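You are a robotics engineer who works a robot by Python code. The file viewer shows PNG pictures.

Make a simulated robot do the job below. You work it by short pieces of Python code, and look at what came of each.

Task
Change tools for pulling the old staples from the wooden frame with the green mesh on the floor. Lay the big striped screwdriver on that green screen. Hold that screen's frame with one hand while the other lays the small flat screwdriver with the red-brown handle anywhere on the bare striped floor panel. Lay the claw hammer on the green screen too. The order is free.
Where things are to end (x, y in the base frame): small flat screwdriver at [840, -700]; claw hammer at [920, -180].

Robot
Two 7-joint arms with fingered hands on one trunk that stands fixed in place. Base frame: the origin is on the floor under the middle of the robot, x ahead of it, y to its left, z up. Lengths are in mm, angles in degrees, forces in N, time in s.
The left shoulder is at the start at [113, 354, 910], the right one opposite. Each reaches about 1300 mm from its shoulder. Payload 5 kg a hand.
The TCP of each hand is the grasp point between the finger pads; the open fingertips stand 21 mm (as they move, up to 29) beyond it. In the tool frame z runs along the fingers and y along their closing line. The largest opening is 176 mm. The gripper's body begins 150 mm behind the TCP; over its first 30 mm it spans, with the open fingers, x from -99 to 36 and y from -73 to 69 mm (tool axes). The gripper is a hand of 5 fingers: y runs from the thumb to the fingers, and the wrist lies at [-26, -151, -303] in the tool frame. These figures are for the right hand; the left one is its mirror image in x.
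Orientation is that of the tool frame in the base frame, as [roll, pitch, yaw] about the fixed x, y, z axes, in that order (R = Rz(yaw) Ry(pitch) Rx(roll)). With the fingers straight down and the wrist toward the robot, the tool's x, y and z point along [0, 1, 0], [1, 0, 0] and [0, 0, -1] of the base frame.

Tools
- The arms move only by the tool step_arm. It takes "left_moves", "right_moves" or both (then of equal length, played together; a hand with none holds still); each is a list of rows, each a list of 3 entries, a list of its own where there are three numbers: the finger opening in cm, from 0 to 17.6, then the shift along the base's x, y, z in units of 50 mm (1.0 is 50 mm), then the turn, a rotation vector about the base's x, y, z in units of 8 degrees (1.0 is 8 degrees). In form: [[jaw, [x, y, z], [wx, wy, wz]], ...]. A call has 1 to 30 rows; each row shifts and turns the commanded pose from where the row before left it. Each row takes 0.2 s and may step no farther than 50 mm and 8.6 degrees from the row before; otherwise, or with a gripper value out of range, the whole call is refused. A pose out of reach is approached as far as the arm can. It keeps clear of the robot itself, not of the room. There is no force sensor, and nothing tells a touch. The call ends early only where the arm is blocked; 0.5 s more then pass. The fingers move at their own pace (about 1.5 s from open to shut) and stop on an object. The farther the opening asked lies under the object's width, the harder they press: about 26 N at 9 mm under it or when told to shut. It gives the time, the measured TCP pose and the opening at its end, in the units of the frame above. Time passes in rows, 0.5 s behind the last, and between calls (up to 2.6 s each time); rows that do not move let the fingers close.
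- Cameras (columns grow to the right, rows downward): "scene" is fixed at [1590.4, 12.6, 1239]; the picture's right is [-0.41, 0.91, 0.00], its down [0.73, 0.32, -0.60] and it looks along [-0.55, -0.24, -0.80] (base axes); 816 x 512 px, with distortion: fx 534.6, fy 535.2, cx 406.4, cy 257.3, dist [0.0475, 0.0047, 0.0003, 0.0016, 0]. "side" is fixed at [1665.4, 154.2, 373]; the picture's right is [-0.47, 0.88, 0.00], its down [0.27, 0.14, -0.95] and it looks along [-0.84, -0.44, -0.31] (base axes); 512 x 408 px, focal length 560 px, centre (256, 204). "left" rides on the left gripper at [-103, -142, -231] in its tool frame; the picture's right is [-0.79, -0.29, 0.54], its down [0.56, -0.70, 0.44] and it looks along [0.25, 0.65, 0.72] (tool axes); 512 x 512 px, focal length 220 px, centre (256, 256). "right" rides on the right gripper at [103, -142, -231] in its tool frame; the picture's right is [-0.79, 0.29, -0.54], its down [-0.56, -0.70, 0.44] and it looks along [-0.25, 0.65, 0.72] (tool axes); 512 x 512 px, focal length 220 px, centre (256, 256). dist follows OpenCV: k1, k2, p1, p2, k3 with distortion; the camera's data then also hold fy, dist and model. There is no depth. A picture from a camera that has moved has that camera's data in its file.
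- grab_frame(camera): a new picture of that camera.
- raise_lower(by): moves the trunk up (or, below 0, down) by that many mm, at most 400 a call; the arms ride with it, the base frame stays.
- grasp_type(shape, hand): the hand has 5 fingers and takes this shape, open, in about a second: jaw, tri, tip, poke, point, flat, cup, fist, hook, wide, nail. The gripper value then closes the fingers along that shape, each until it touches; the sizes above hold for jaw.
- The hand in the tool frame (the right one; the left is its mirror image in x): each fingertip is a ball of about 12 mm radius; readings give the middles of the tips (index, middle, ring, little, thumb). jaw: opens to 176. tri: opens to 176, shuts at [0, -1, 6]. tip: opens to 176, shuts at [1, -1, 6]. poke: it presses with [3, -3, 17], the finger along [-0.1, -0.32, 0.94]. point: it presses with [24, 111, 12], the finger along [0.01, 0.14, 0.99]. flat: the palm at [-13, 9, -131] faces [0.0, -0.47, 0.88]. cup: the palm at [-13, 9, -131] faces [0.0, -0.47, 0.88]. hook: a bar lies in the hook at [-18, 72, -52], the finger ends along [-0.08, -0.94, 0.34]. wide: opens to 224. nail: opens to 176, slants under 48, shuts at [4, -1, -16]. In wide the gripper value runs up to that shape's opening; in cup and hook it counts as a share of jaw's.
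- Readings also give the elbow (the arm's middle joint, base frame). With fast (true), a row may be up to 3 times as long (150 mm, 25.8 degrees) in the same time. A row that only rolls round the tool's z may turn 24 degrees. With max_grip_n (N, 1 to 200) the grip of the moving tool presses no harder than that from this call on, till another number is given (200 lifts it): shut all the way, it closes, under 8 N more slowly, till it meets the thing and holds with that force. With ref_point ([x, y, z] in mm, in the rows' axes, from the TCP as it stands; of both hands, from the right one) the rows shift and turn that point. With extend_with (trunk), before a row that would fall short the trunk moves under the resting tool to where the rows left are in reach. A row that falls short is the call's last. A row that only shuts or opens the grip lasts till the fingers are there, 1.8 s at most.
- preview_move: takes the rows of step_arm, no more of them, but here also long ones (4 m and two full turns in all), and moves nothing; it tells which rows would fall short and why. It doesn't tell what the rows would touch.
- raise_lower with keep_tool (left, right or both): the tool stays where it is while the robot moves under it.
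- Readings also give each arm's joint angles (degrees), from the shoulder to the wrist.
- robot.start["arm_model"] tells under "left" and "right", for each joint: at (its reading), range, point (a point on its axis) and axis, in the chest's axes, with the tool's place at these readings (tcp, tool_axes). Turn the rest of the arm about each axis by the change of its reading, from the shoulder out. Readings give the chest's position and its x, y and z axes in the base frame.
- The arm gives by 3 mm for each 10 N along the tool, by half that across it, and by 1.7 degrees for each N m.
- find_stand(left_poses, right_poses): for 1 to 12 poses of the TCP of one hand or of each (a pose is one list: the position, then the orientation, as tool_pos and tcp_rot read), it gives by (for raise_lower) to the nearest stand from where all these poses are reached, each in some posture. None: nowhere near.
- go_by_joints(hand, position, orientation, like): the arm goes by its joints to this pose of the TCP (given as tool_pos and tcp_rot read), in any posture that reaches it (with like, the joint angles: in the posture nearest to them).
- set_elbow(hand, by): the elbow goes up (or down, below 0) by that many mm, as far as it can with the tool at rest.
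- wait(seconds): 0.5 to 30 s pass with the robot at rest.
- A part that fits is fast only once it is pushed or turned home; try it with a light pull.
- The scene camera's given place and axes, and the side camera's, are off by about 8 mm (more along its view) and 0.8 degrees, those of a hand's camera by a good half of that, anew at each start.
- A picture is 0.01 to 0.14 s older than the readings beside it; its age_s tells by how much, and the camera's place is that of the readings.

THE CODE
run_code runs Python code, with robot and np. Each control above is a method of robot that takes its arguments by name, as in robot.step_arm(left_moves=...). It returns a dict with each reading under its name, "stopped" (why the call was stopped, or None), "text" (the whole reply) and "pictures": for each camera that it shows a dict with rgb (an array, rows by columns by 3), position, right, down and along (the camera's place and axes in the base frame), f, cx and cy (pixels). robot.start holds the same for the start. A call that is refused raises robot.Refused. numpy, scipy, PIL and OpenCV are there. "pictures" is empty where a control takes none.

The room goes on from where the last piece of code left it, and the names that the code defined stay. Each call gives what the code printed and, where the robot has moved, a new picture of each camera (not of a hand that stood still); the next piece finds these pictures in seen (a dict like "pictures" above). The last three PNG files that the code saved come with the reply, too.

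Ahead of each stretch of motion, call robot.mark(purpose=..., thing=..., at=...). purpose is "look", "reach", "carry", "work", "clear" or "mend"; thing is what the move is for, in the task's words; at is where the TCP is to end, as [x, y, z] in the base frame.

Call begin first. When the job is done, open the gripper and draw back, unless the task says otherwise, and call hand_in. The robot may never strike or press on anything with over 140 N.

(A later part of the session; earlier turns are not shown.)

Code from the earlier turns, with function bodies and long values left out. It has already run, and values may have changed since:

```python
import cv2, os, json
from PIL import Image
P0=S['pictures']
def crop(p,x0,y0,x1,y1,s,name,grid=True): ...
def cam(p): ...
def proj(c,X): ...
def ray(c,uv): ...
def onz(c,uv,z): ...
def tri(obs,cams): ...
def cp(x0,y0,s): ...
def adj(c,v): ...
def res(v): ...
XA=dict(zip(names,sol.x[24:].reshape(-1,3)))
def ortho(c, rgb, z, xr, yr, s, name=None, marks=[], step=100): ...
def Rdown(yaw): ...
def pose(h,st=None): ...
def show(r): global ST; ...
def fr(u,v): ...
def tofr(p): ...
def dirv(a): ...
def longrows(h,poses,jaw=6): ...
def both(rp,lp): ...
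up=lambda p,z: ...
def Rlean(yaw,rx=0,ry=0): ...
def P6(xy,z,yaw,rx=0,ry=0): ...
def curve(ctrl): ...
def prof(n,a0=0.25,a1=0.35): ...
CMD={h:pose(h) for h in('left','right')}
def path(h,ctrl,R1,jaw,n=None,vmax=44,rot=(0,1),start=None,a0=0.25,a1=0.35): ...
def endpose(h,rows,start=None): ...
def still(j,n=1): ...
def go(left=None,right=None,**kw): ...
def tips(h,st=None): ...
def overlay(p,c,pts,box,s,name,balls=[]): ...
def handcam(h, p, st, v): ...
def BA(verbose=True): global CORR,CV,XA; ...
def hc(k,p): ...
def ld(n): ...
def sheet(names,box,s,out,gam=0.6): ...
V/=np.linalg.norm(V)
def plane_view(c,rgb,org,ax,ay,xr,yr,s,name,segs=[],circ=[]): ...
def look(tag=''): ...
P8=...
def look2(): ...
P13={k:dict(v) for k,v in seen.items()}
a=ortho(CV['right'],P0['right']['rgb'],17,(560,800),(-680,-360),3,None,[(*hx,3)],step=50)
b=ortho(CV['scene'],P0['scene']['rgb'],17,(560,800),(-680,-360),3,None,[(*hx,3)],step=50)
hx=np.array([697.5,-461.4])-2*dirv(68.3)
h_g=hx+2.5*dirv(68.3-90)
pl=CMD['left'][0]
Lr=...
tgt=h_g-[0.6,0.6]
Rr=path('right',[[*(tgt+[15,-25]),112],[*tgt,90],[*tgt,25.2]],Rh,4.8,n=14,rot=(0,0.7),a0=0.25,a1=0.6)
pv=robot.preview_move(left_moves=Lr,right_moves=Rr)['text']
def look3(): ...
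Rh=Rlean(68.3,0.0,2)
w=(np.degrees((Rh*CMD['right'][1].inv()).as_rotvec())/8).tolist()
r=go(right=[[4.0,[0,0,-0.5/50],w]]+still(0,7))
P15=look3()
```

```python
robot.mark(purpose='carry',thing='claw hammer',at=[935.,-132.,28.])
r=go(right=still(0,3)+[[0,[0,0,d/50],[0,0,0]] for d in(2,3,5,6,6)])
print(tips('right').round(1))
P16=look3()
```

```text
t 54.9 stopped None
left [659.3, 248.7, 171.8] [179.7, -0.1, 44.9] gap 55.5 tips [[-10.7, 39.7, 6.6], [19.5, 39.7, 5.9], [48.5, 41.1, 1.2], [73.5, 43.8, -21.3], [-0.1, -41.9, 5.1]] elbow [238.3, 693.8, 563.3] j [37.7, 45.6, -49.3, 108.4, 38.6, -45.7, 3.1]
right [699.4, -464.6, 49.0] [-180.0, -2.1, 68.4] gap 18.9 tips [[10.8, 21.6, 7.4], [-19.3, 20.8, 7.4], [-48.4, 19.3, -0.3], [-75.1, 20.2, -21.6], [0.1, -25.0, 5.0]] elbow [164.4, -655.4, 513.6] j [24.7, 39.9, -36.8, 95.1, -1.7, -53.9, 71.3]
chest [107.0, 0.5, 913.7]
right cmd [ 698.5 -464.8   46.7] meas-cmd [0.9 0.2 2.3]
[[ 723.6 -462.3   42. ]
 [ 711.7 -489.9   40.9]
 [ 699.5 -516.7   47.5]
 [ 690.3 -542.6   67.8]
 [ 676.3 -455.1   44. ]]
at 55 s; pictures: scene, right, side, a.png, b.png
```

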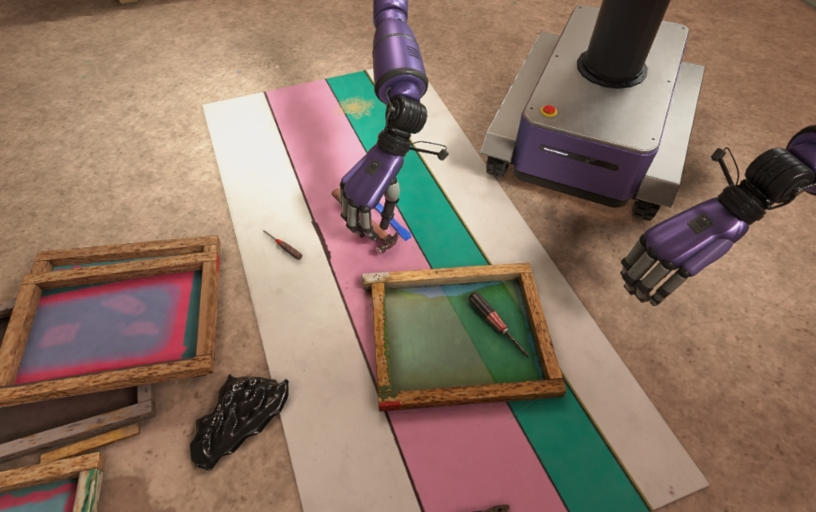

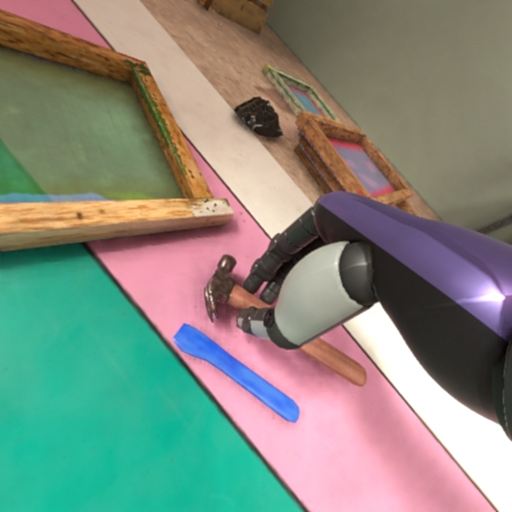

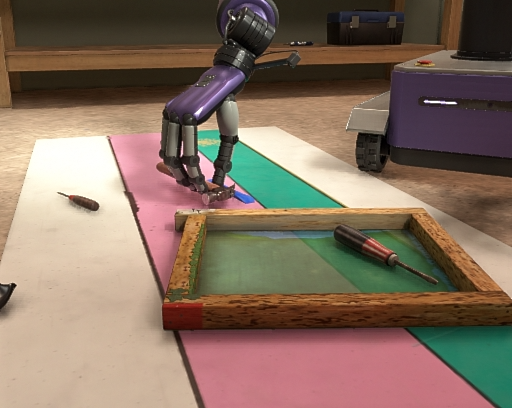

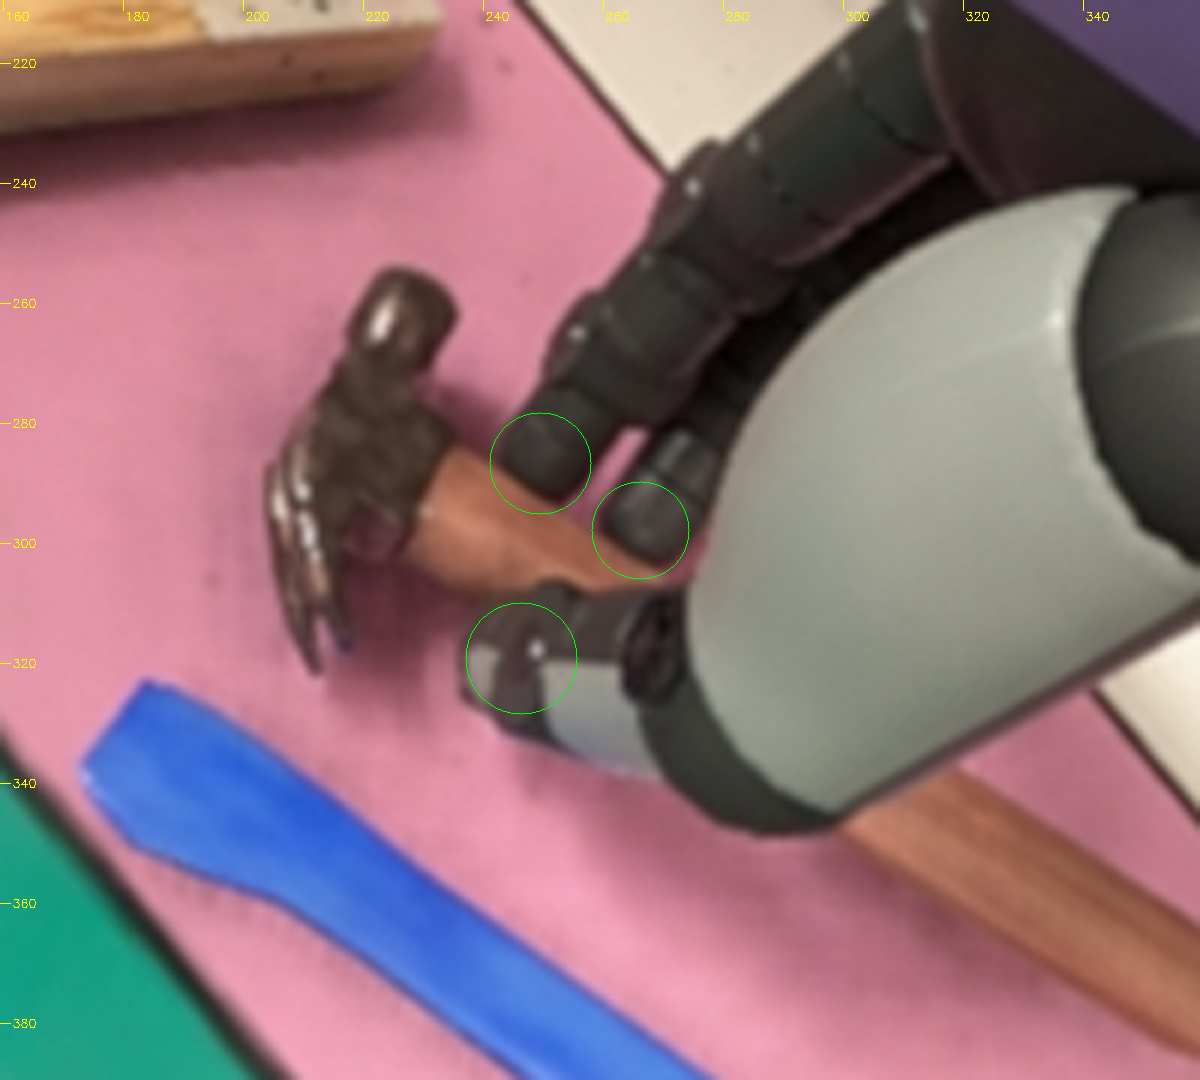

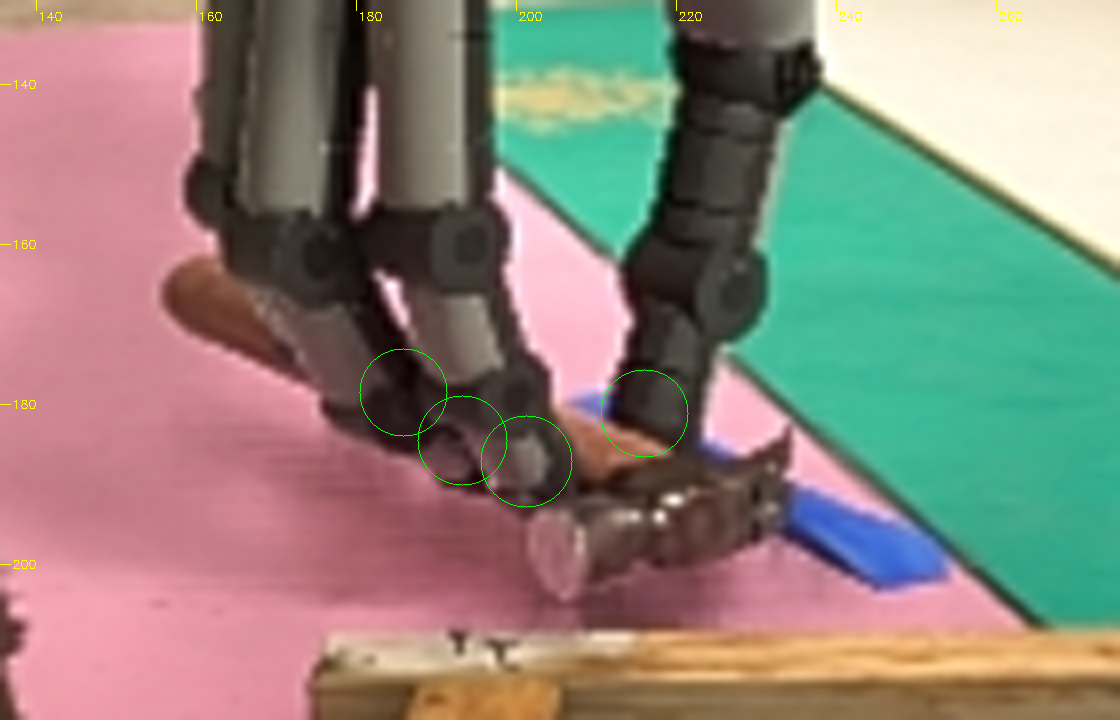

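```python
r=robot.wait(seconds=1.0);show(r)
P17={k:robot.grab_frame(camera=k)['pictures'][k] for k in('right','side')}
def pair(a,b,box,s,name):
    x0,y0,x1,y1=box
    f=lambda p:cv2.resize(p['rgb'][y0:y1,x0:x1],None,fx=s,fy=s,interpolation=cv2.INTER_CUBIC)
    A,B=f(a),f(b);D=np.clip(128+2*(A.astype(int)-B),0,255).astype('u1')
    Image.fromarray(np.hstack([A,B,D])).save(name)
pair(P16['right'],P17['right'],(195,240,285,340),5,'a.png');pair(P16['side'],P17['side'],(150,150,250,215),5,'b.png')
def shift(a,b,box):
    x0,y0,x1,y1=box;g=lambda p:cv2.cvtColor(p['rgb'],cv2.COLOR_RGB2GRAY).astype('f4')
    W=np.array([[1,0,x0],[0,1,y0]],'f4')
    _,W=cv2.findTransformECC(g(a)[y0:y1,x0:x1],g(b),W,cv2.MOTION_TRANSLATION,(3,200,1e-6),None,1);return (W[:,2]-[x0,y0]).round(2)
print('head',shift(P16['side'],P17['side'],(202,190,230,205)),'end',shift(P16['side'],P17['side'],(153,159,166,172)),'hand',shift(P16['side'],P17['side'],(165,135,200,168)))
print('head',shift(P16['right'],P17['right'],(202,252,238,320)),'end',shift(P16['right'],P17['right'],(335,355,372,390)))
```

```text
t 55.9 stopped None
left [659.3, 248.7, 171.8] [179.7, -0.1, 44.9] gap 55.5 tips [[-10.7, 39.7, 6.6], [19.5, 39.7, 5.9], [48.5, 41.1, 1.2], [73.5, 43.8, -21.3], [-0.1, -41.9, 5.1]] elbow [237.1, 691.7, 561.4] j [37.7, 45.6, -49.3, 108.4, 38.6, -45.7, 3.1]
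right [699.3, -464.4, 48.9] [-180.0, -2.1, 68.3] gap 18.9 tips [[10.8, 21.6, 7.4], [-19.3, 20.8, 7.4], [-48.4, 19.3, -0.3], [-75.1, 20.2, -21.6], [0.1, -25.0, 5.0]] elbow [161.1, -657.5, 512.1] j [24.7, 39.9, -36.8, 95.0, -1.7, -53.9, 71.3]
chest [107.0, 0.5, 913.7]
head [-0.08  0.03] end [0.   0.07] hand [-0.01  0.03]
head [ 0.01 -0.01] end [0.1  0.04]
at 56 s; pictures: scene, side, a.png, b.png
```

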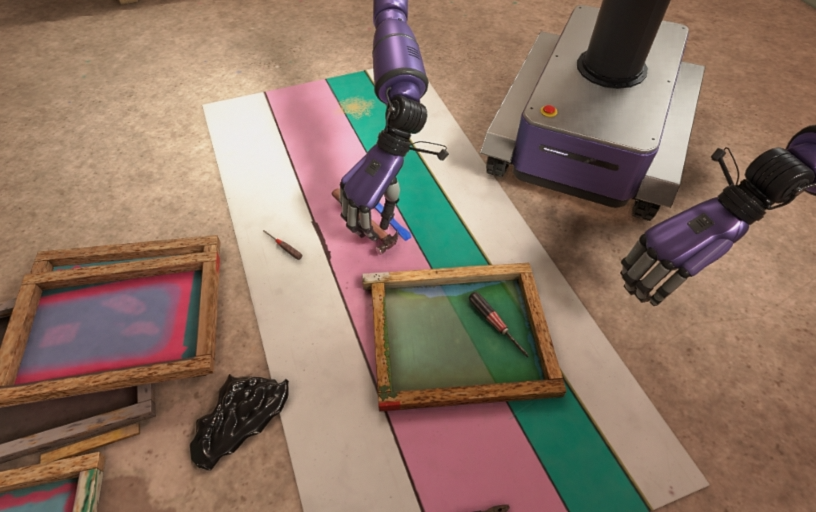

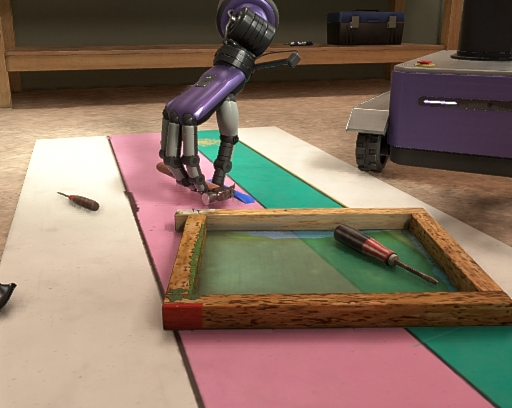

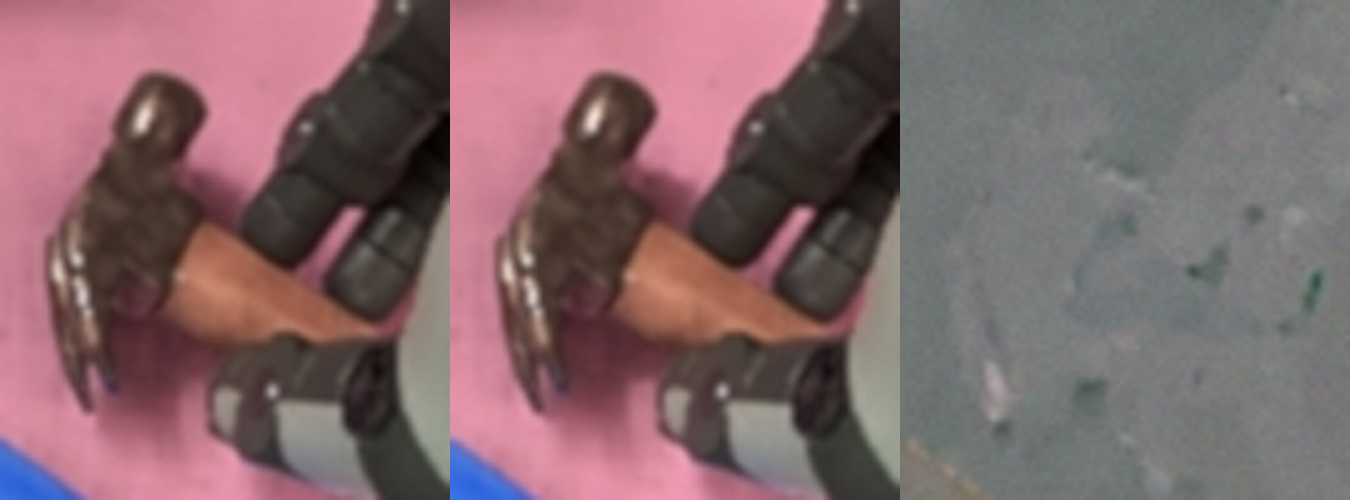

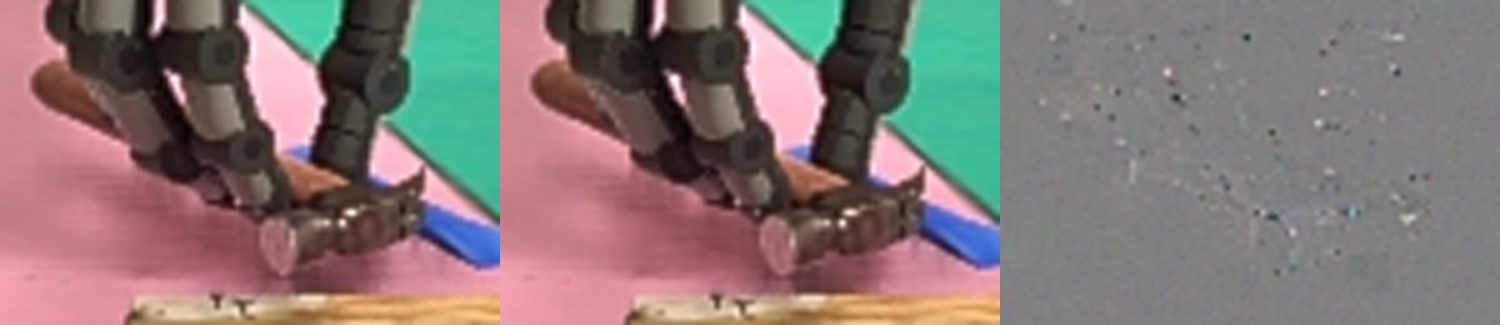

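```python
c8=hc('right',P8['right'])
crn=onz(c8,cp(150,220,6)(745,1120),37.8)
print(tofr([920,-180]))
h_p=np.array([920.,-180.])+36*dirv(71.3)+2*dirv(-18.7)
Rh2=Rlean(71.3,0,3)
p0=CMD['right'][0]
robot.mark(purpose='carry',thing='claw hammer',at=[float(h_p[0]),float(h_p[1]),29.])
Rr=path('right',[p0+[4,4,45],[815,-310,98],[*(h_p-[12,16]),90],[*h_p,66]],Rh2,0,vmax=30,rot=(0.1,0.9),a0=0.4,a1=0.4)
print(len(Rr))
pv=robot.preview_move(right_moves=Rr+[[0,[0,0,-42/50],[0,0,0]]])['text'];print(pv)
if pv.startswith('every'):
    r=go(right=Rr)
    P18={k:robot.grab_frame(camera=k)['pictures'][k] for k in('right','left','side','scene')}
    crop(P18['right'],180,220,420,440,5,'a.png');crop(P18['side'],170,170,400,300,5,'b.png');crop(P18['scene'],355,255,515,385,7,'c.png')
```

```text
[242.05141674 147.97065319]
21
every row is in reach
right fingertips at the last pose, as now bent (base frame): [[959.0, -142.0, 19.0], [948.0, -170.0, 17.0], [937.0, -197.0, 23.0], [929.0, -224.0, 42.0], [911.0, -136.0, 20.0]]
t 60.6 stopped None
left [659.4, 248.6, 171.9] [179.7, -0.1, 44.9] gap 55.5 tips [[-10.7, 39.7, 6.6], [19.5, 39.7, 5.9], [48.5, 41.1, 1.2], [73.5, 43.8, -21.3], [-0.1, -41.9, 5.1]] elbow [236.5, 689.9, 560.8] j [37.7, 45.6, -49.3, 108.3, 38.6, -45.7, 3.1]
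right [935.4, -145.6, 68.6] [-179.9, -3.1, 71.1] gap 20.1 tips [[10.2, 21.7, 7.6], [-18.8, 20.8, 6.3], [-48.7, 18.6, -0.3], [-75.1, 20.2, -21.6], [1.0, -25.6, 5.3]] elbow [393.8, -376.8, 498.9] j [53.3, 5.4, -45.4, 58.2, -7.5, -57.2, 67.0]
chest [107.4, 0.6, 916.0]
right cmd [ 933.4 -146.5   66. ] meas-cmd [2.  0.9 2.6]
at 61 s; pictures: scene, right, side, a.png, b.png, c.png
```

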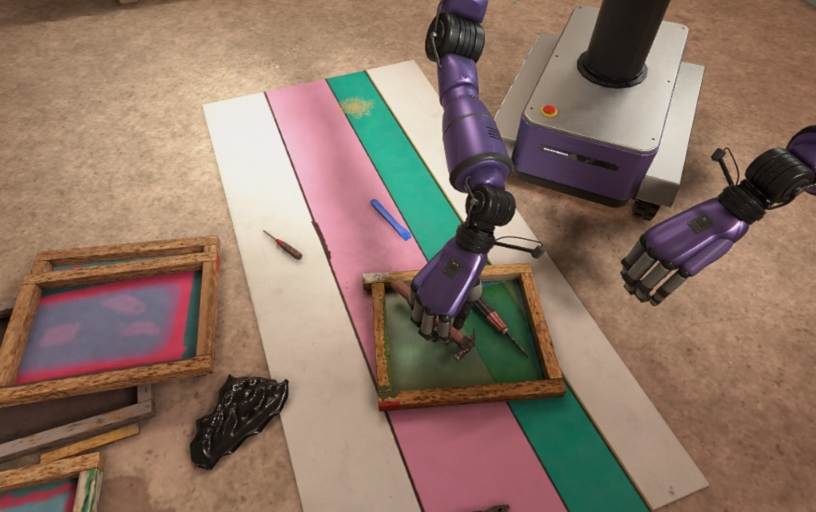

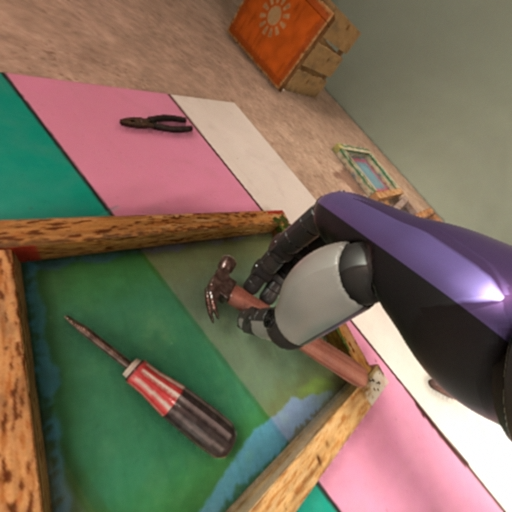

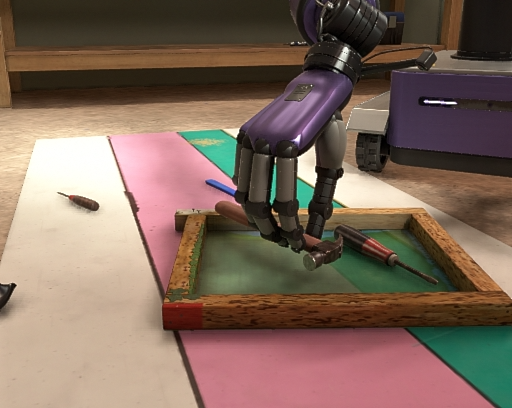

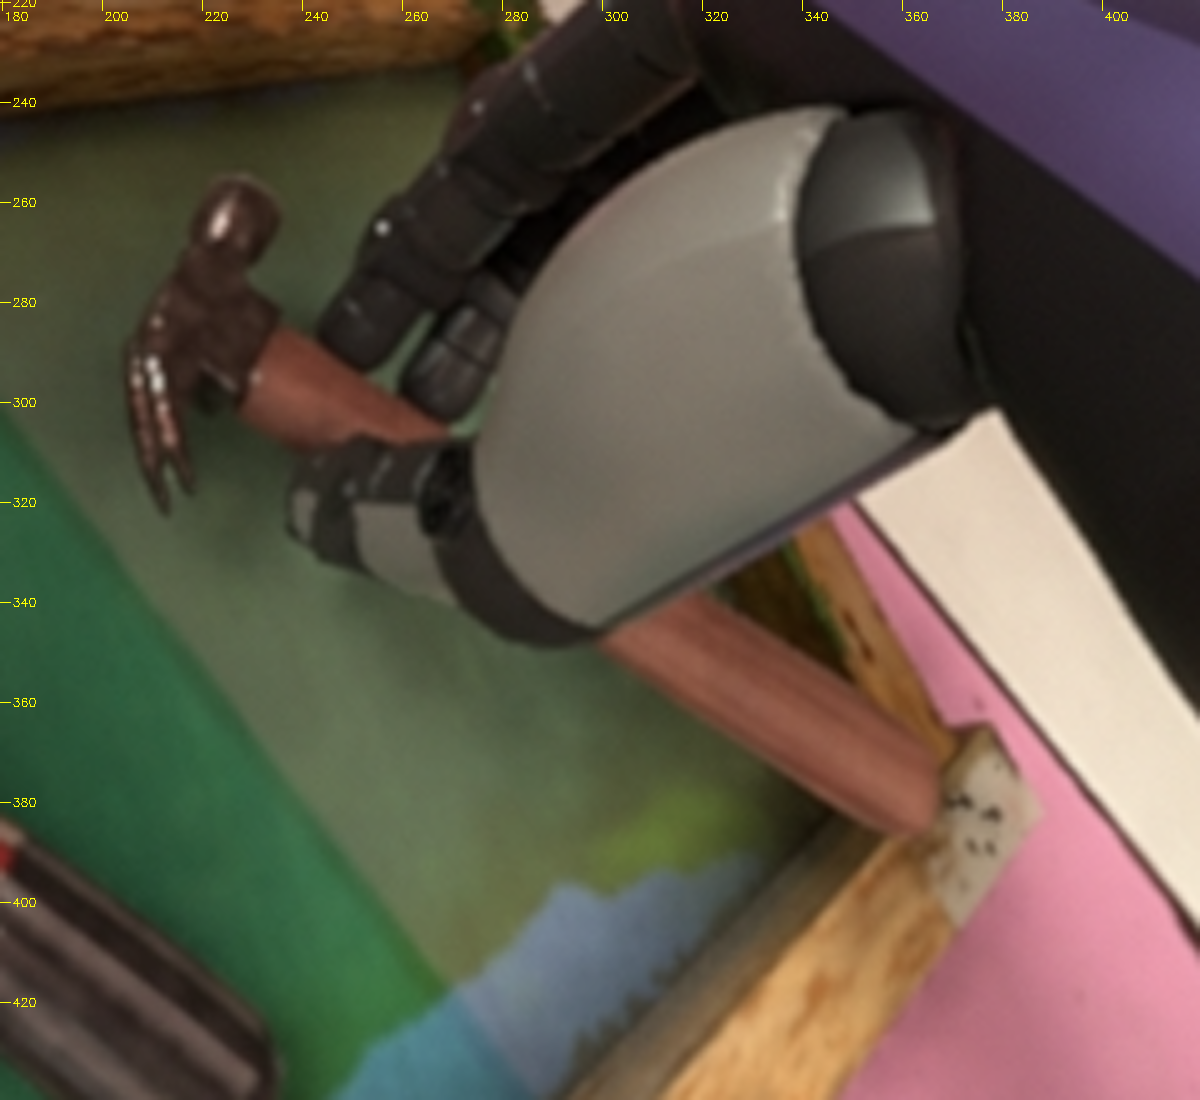

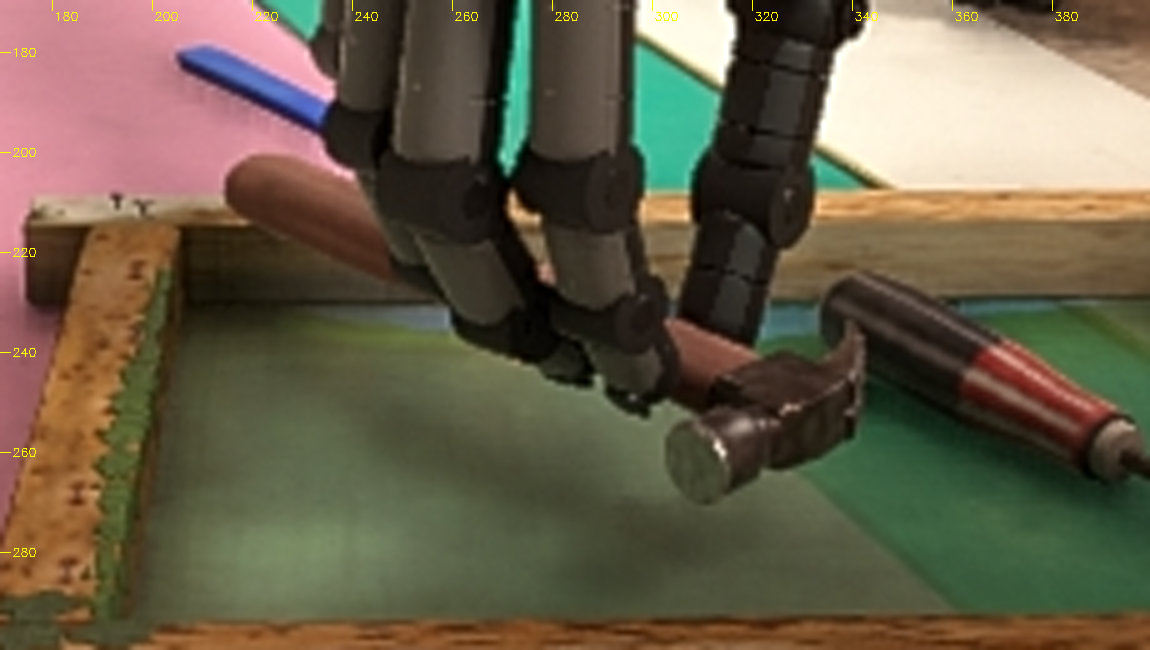

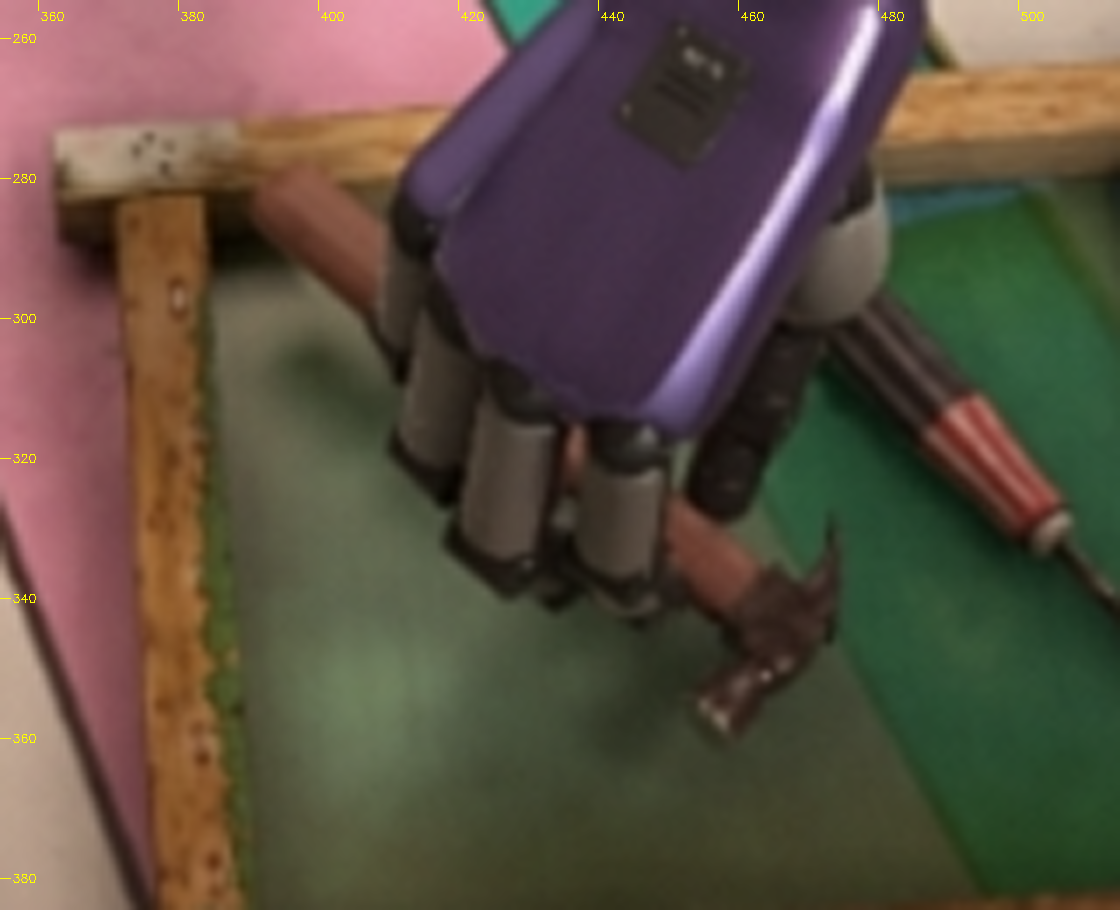

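```python
a_=cp(180,220,5);b_=cp(170,170,5);c_=cp(355,255,7)
cs={'right':hc('right',P18['right']),'side':CV['side'],'scene':CV['scene'],'left':hc('left',P18['left'])}
pts={'end':{'right':a_(925,800),'side':b_(243,183),'scene':c_(275,185)},
'face':{'right':a_(238,208),'side':b_(696,459),'scene':c_(717,719)},
'claw_top':{'right':a_(166,515),'side':b_(854,320),'scene':c_(833,517)},
'corner':{'side':b_(180,228),'scene':c_(204,197)}}
for n,o in pts.items():
    X=tri(o,cs);print(n,X.round(1),tofr(X).round(1),{k:(proj(cs[k],X)[0]-uv).round(1).tolist() for k,uv in o.items()})
print('corner on z',tofr(onz(CV['scene'],c_(204,197),37.8)))
e=tri(pts['end'],cs)
im1=ortho(CV['scene'],P18['scene']['rgb'],e[2],(820,1020),(-420,-60),3,None,[(*fr(u,0),1) for u in range(200,380,10)]+[(*fr(376,v),1) for v in range(0,200,10)]+[(920,-180,3)],step=50)
im2=ortho(cs['right'],P18['right']['rgb'],e[2],(820,1020),(-420,-60),3,None,[(*fr(u,0),1) for u in range(200,380,10)]+[(*fr(376,v),1) for v in range(0,200,10)]+[(920,-180,3)],step=50)
Image.fromarray(np.vstack([im1,im2])).save('a.png')
```

```text
end [ 853.6 -341.7   58.9] [351.5  11.7] {'right': [-2.4, -0.8], 'side': [0.4, -0.9], 'scene': [-0.7, -0.6]}
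face [ 994.6 -108.4   54. ] [215.4 247.9] {'right': [0.1, 0.2], 'side': [1.2, -0.3], 'scene': [-0.6, 0.2]}
claw_top [903.3 -95.6  63. ] [160.1 174.1] {'right': [1.8, -1.7], 'side': [0.4, 1.9], 'scene': [0.6, -1.1]}
corner [ 856.8 -368.3   36.8] [376.4   1.6] {'side': [-0.2, 0.0], 'scene': [0.1, -0.0]}
corner on z [376.70807475   2.37175637]
at 61 s; pictures: a.png
```

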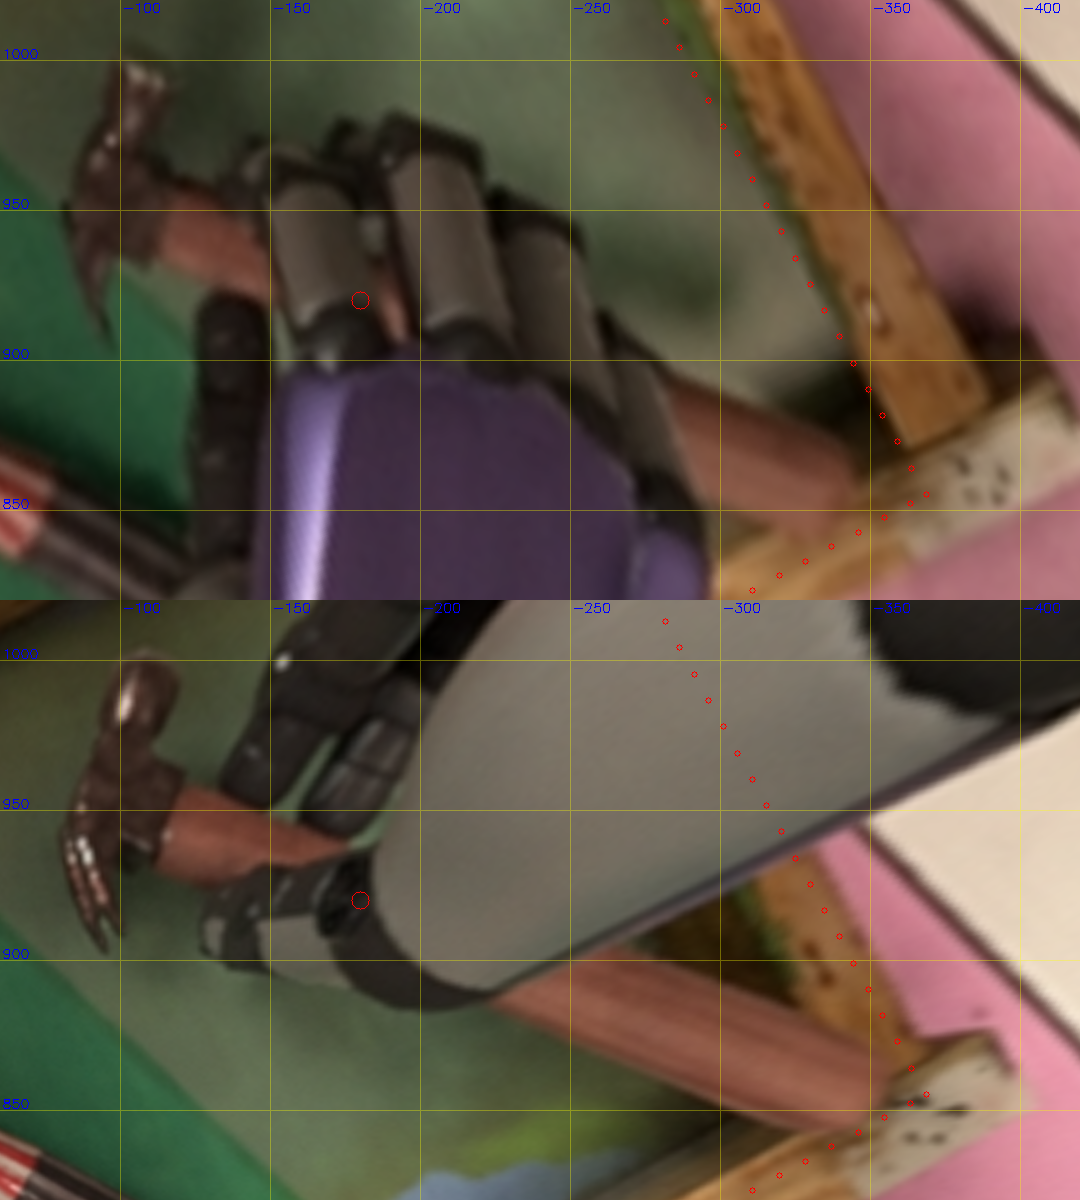

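```python
h_p2=CMD['right'][0][:2]+5*dirv(70)+1.5*V
Rh3=Rlean(73.5,0,2.6)
Rr=path('right',[[*h_p2,60],[*h_p2,27.0]],Rh3,0,n=8,rot=(0,0.3),a0=0.3,a1=0.65)
pv=robot.preview_move(right_moves=Rr)['text'];print(pv)
if pv.startswith('every'):
    r=go(right=Rr)
    P19={k:robot.grab_frame(camera=k)['pictures'][k] for k in('right','side','scene')}
    crop(P19['right'],180,220,420,440,5,'a.png');crop(P19['side'],170,170,400,300,5,'b.png');crop(P19['scene'],355,255,515,385,7,'c.png')
```

```text
every row is in reach
right fingertips at the last pose, as now bent (base frame): [[960.0, -136.0, 22.0], [952.0, -164.0, 21.0], [942.0, -193.0, 26.0], [935.0, -219.0, 46.0], [913.0, -133.0, 23.0]]
t 62.6 stopped None
left [659.2, 248.7, 171.7] [179.7, -0.1, 44.9] gap 55.5 tips [[-10.7, 39.7, 6.6], [19.5, 39.7, 5.9], [48.5, 41.1, 1.2], [73.5, 43.8, -21.3], [-0.1, -41.9, 5.1]] elbow [235.0, 691.0, 562.0] j [37.7, 45.6, -49.3, 108.4, 38.6, -45.7, 3.1]
right [937.4, -140.4, 30.2] [179.7, -2.6, 73.3] gap 19.6 tips [[11.7, 20.8, 7.1], [-19.0, 19.8, 6.6], [-47.9, 17.9, -0.1], [-75.1, 20.2, -21.6], [0.5, -25.5, 4.2]] elbow [406.4, -355.1, 503.4] j [54.5, 3.5, -47.1, 50.4, -8.5, -50.7, 67.9]
chest [107.3, 0.7, 915.7]
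right cmd [ 936.5 -141.1   27. ] meas-cmd [0.9 0.7 3.2]
at 63 s; pictures: scene, right, side, a.png, b.png, c.png
```

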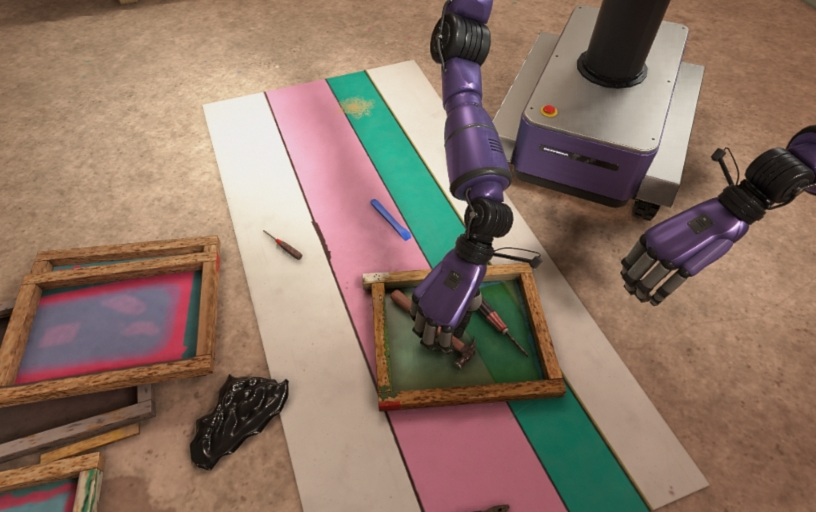

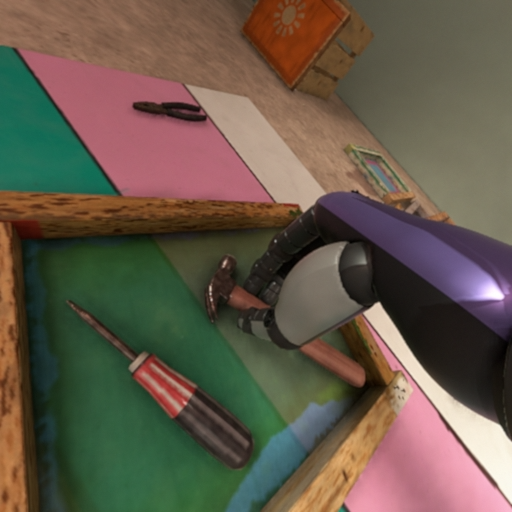

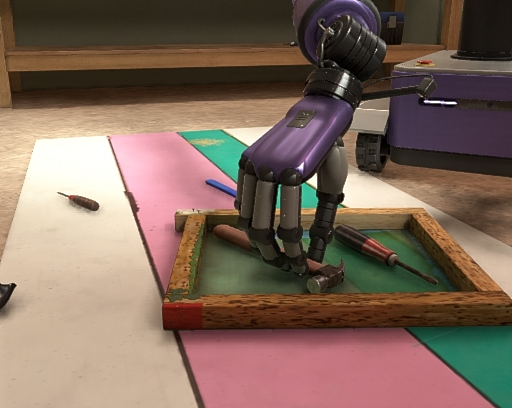

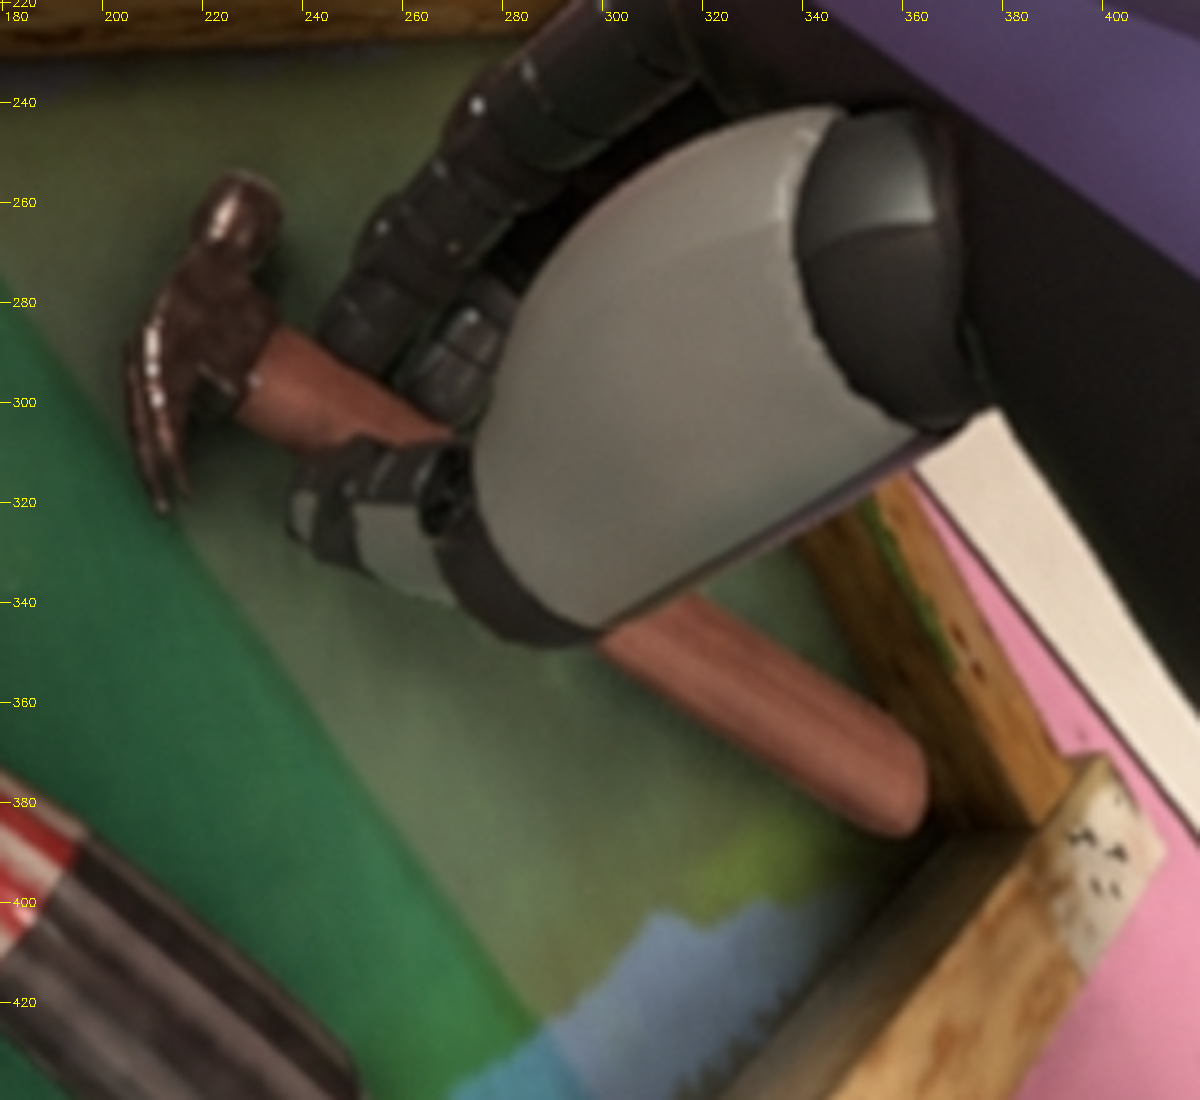

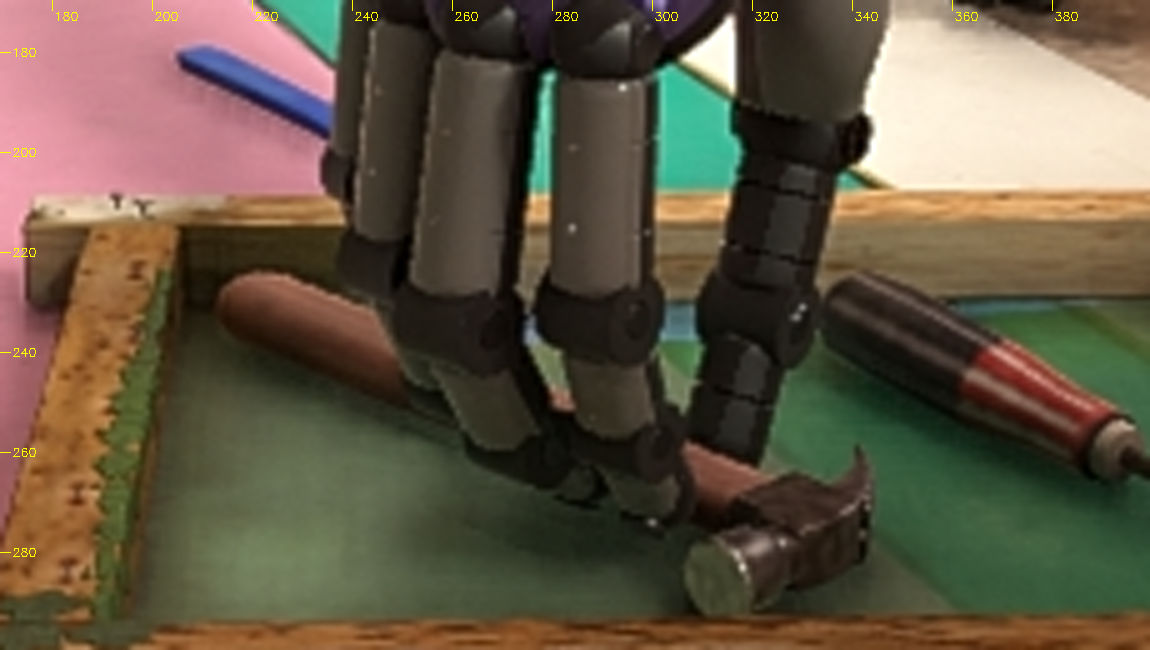

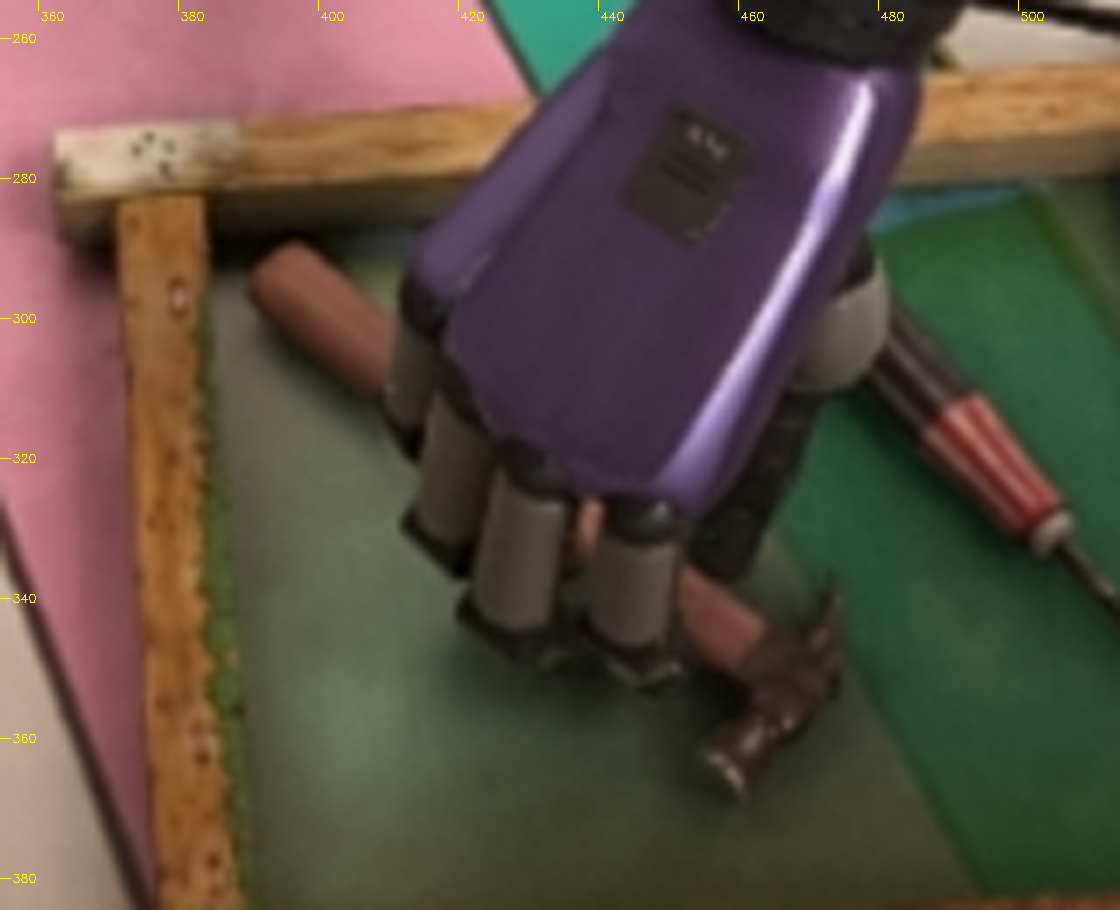

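```python
robot.mark(purpose='clear',thing='claw hammer',at=[660.,-400.,220.])
p0=CMD['right'][0]
Rr=still(3.2)+still(4.6)+path('right',[p0+[0,0,120],[820,-250,200],[660,-400,220]],Rdown(85),lambda f:4.6 if f<0.25 else 8.0,vmax=44,rot=(0.25,1),a0=0.4,a1=0.35)
pv=robot.preview_move(right_moves=Rr)['text'];print(pv)
if pv.startswith('every'):
    r=go(right=Rr)
    PF={k:robot.grab_frame(camera=k)['pictures'][k] for k in('right','left','side','scene')}
    ortho(CV['scene'],PF['scene']['rgb'],17,(520,1220),(-860,220),1.15,'a.png',[(840,-700,5),(920,-180,5)])
    crop(PF['side'],30,160,512,340,2.5,'b.png',grid=False)
    D=np.abs(PF['scene']['rgb'].astype(int)-P0['scene']['rgb']).max(2);Image.fromarray(np.clip(D*3,0,255).astype('u1')).save('c.png')
```

```text
every row is in reach
right fingertips at the last pose, as now bent (base frame): [[683.0, -390.0, 214.0], [679.0, -420.0, 215.0], [675.0, -448.0, 221.0], [674.0, -476.0, 242.0], [635.0, -397.0, 216.0]]
t 68.2 stopped None
left [659.3, 248.7, 171.8] [179.7, -0.1, 44.9] gap 55.5 tips [[-10.7, 39.7, 6.6], [19.5, 39.7, 5.9], [48.5, 41.1, 1.2], [73.5, 43.8, -21.3], [-0.1, -41.9, 5.1]] elbow [235.0, 691.0, 562.0] j [37.7, 45.6, -49.3, 108.4, 38.6, -45.7, 3.1]
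right [661.1, -398.9, 221.6] [-180.0, 0.1, 84.7] gap 77.4 tips [[10.7, 51.8, 7.5], [-18.8, 52.5, 7.0], [-48.1, 52.9, -0.5], [-74.8, 56.6, -21.3], [-0.3, -53.2, 5.3]] elbow [163.4, -723.5, 573.7] j [25.5, 50.1, -36.8, 119.9, 9.2, -65.7, 58.5]
chest [107.2, 0.2, 915.7]
right cmd [ 660. -400.  220.] meas-cmd [1.1 1.1 1.6]
at 68 s; pictures: scene, right, side, a.png, b.png, c.png
```

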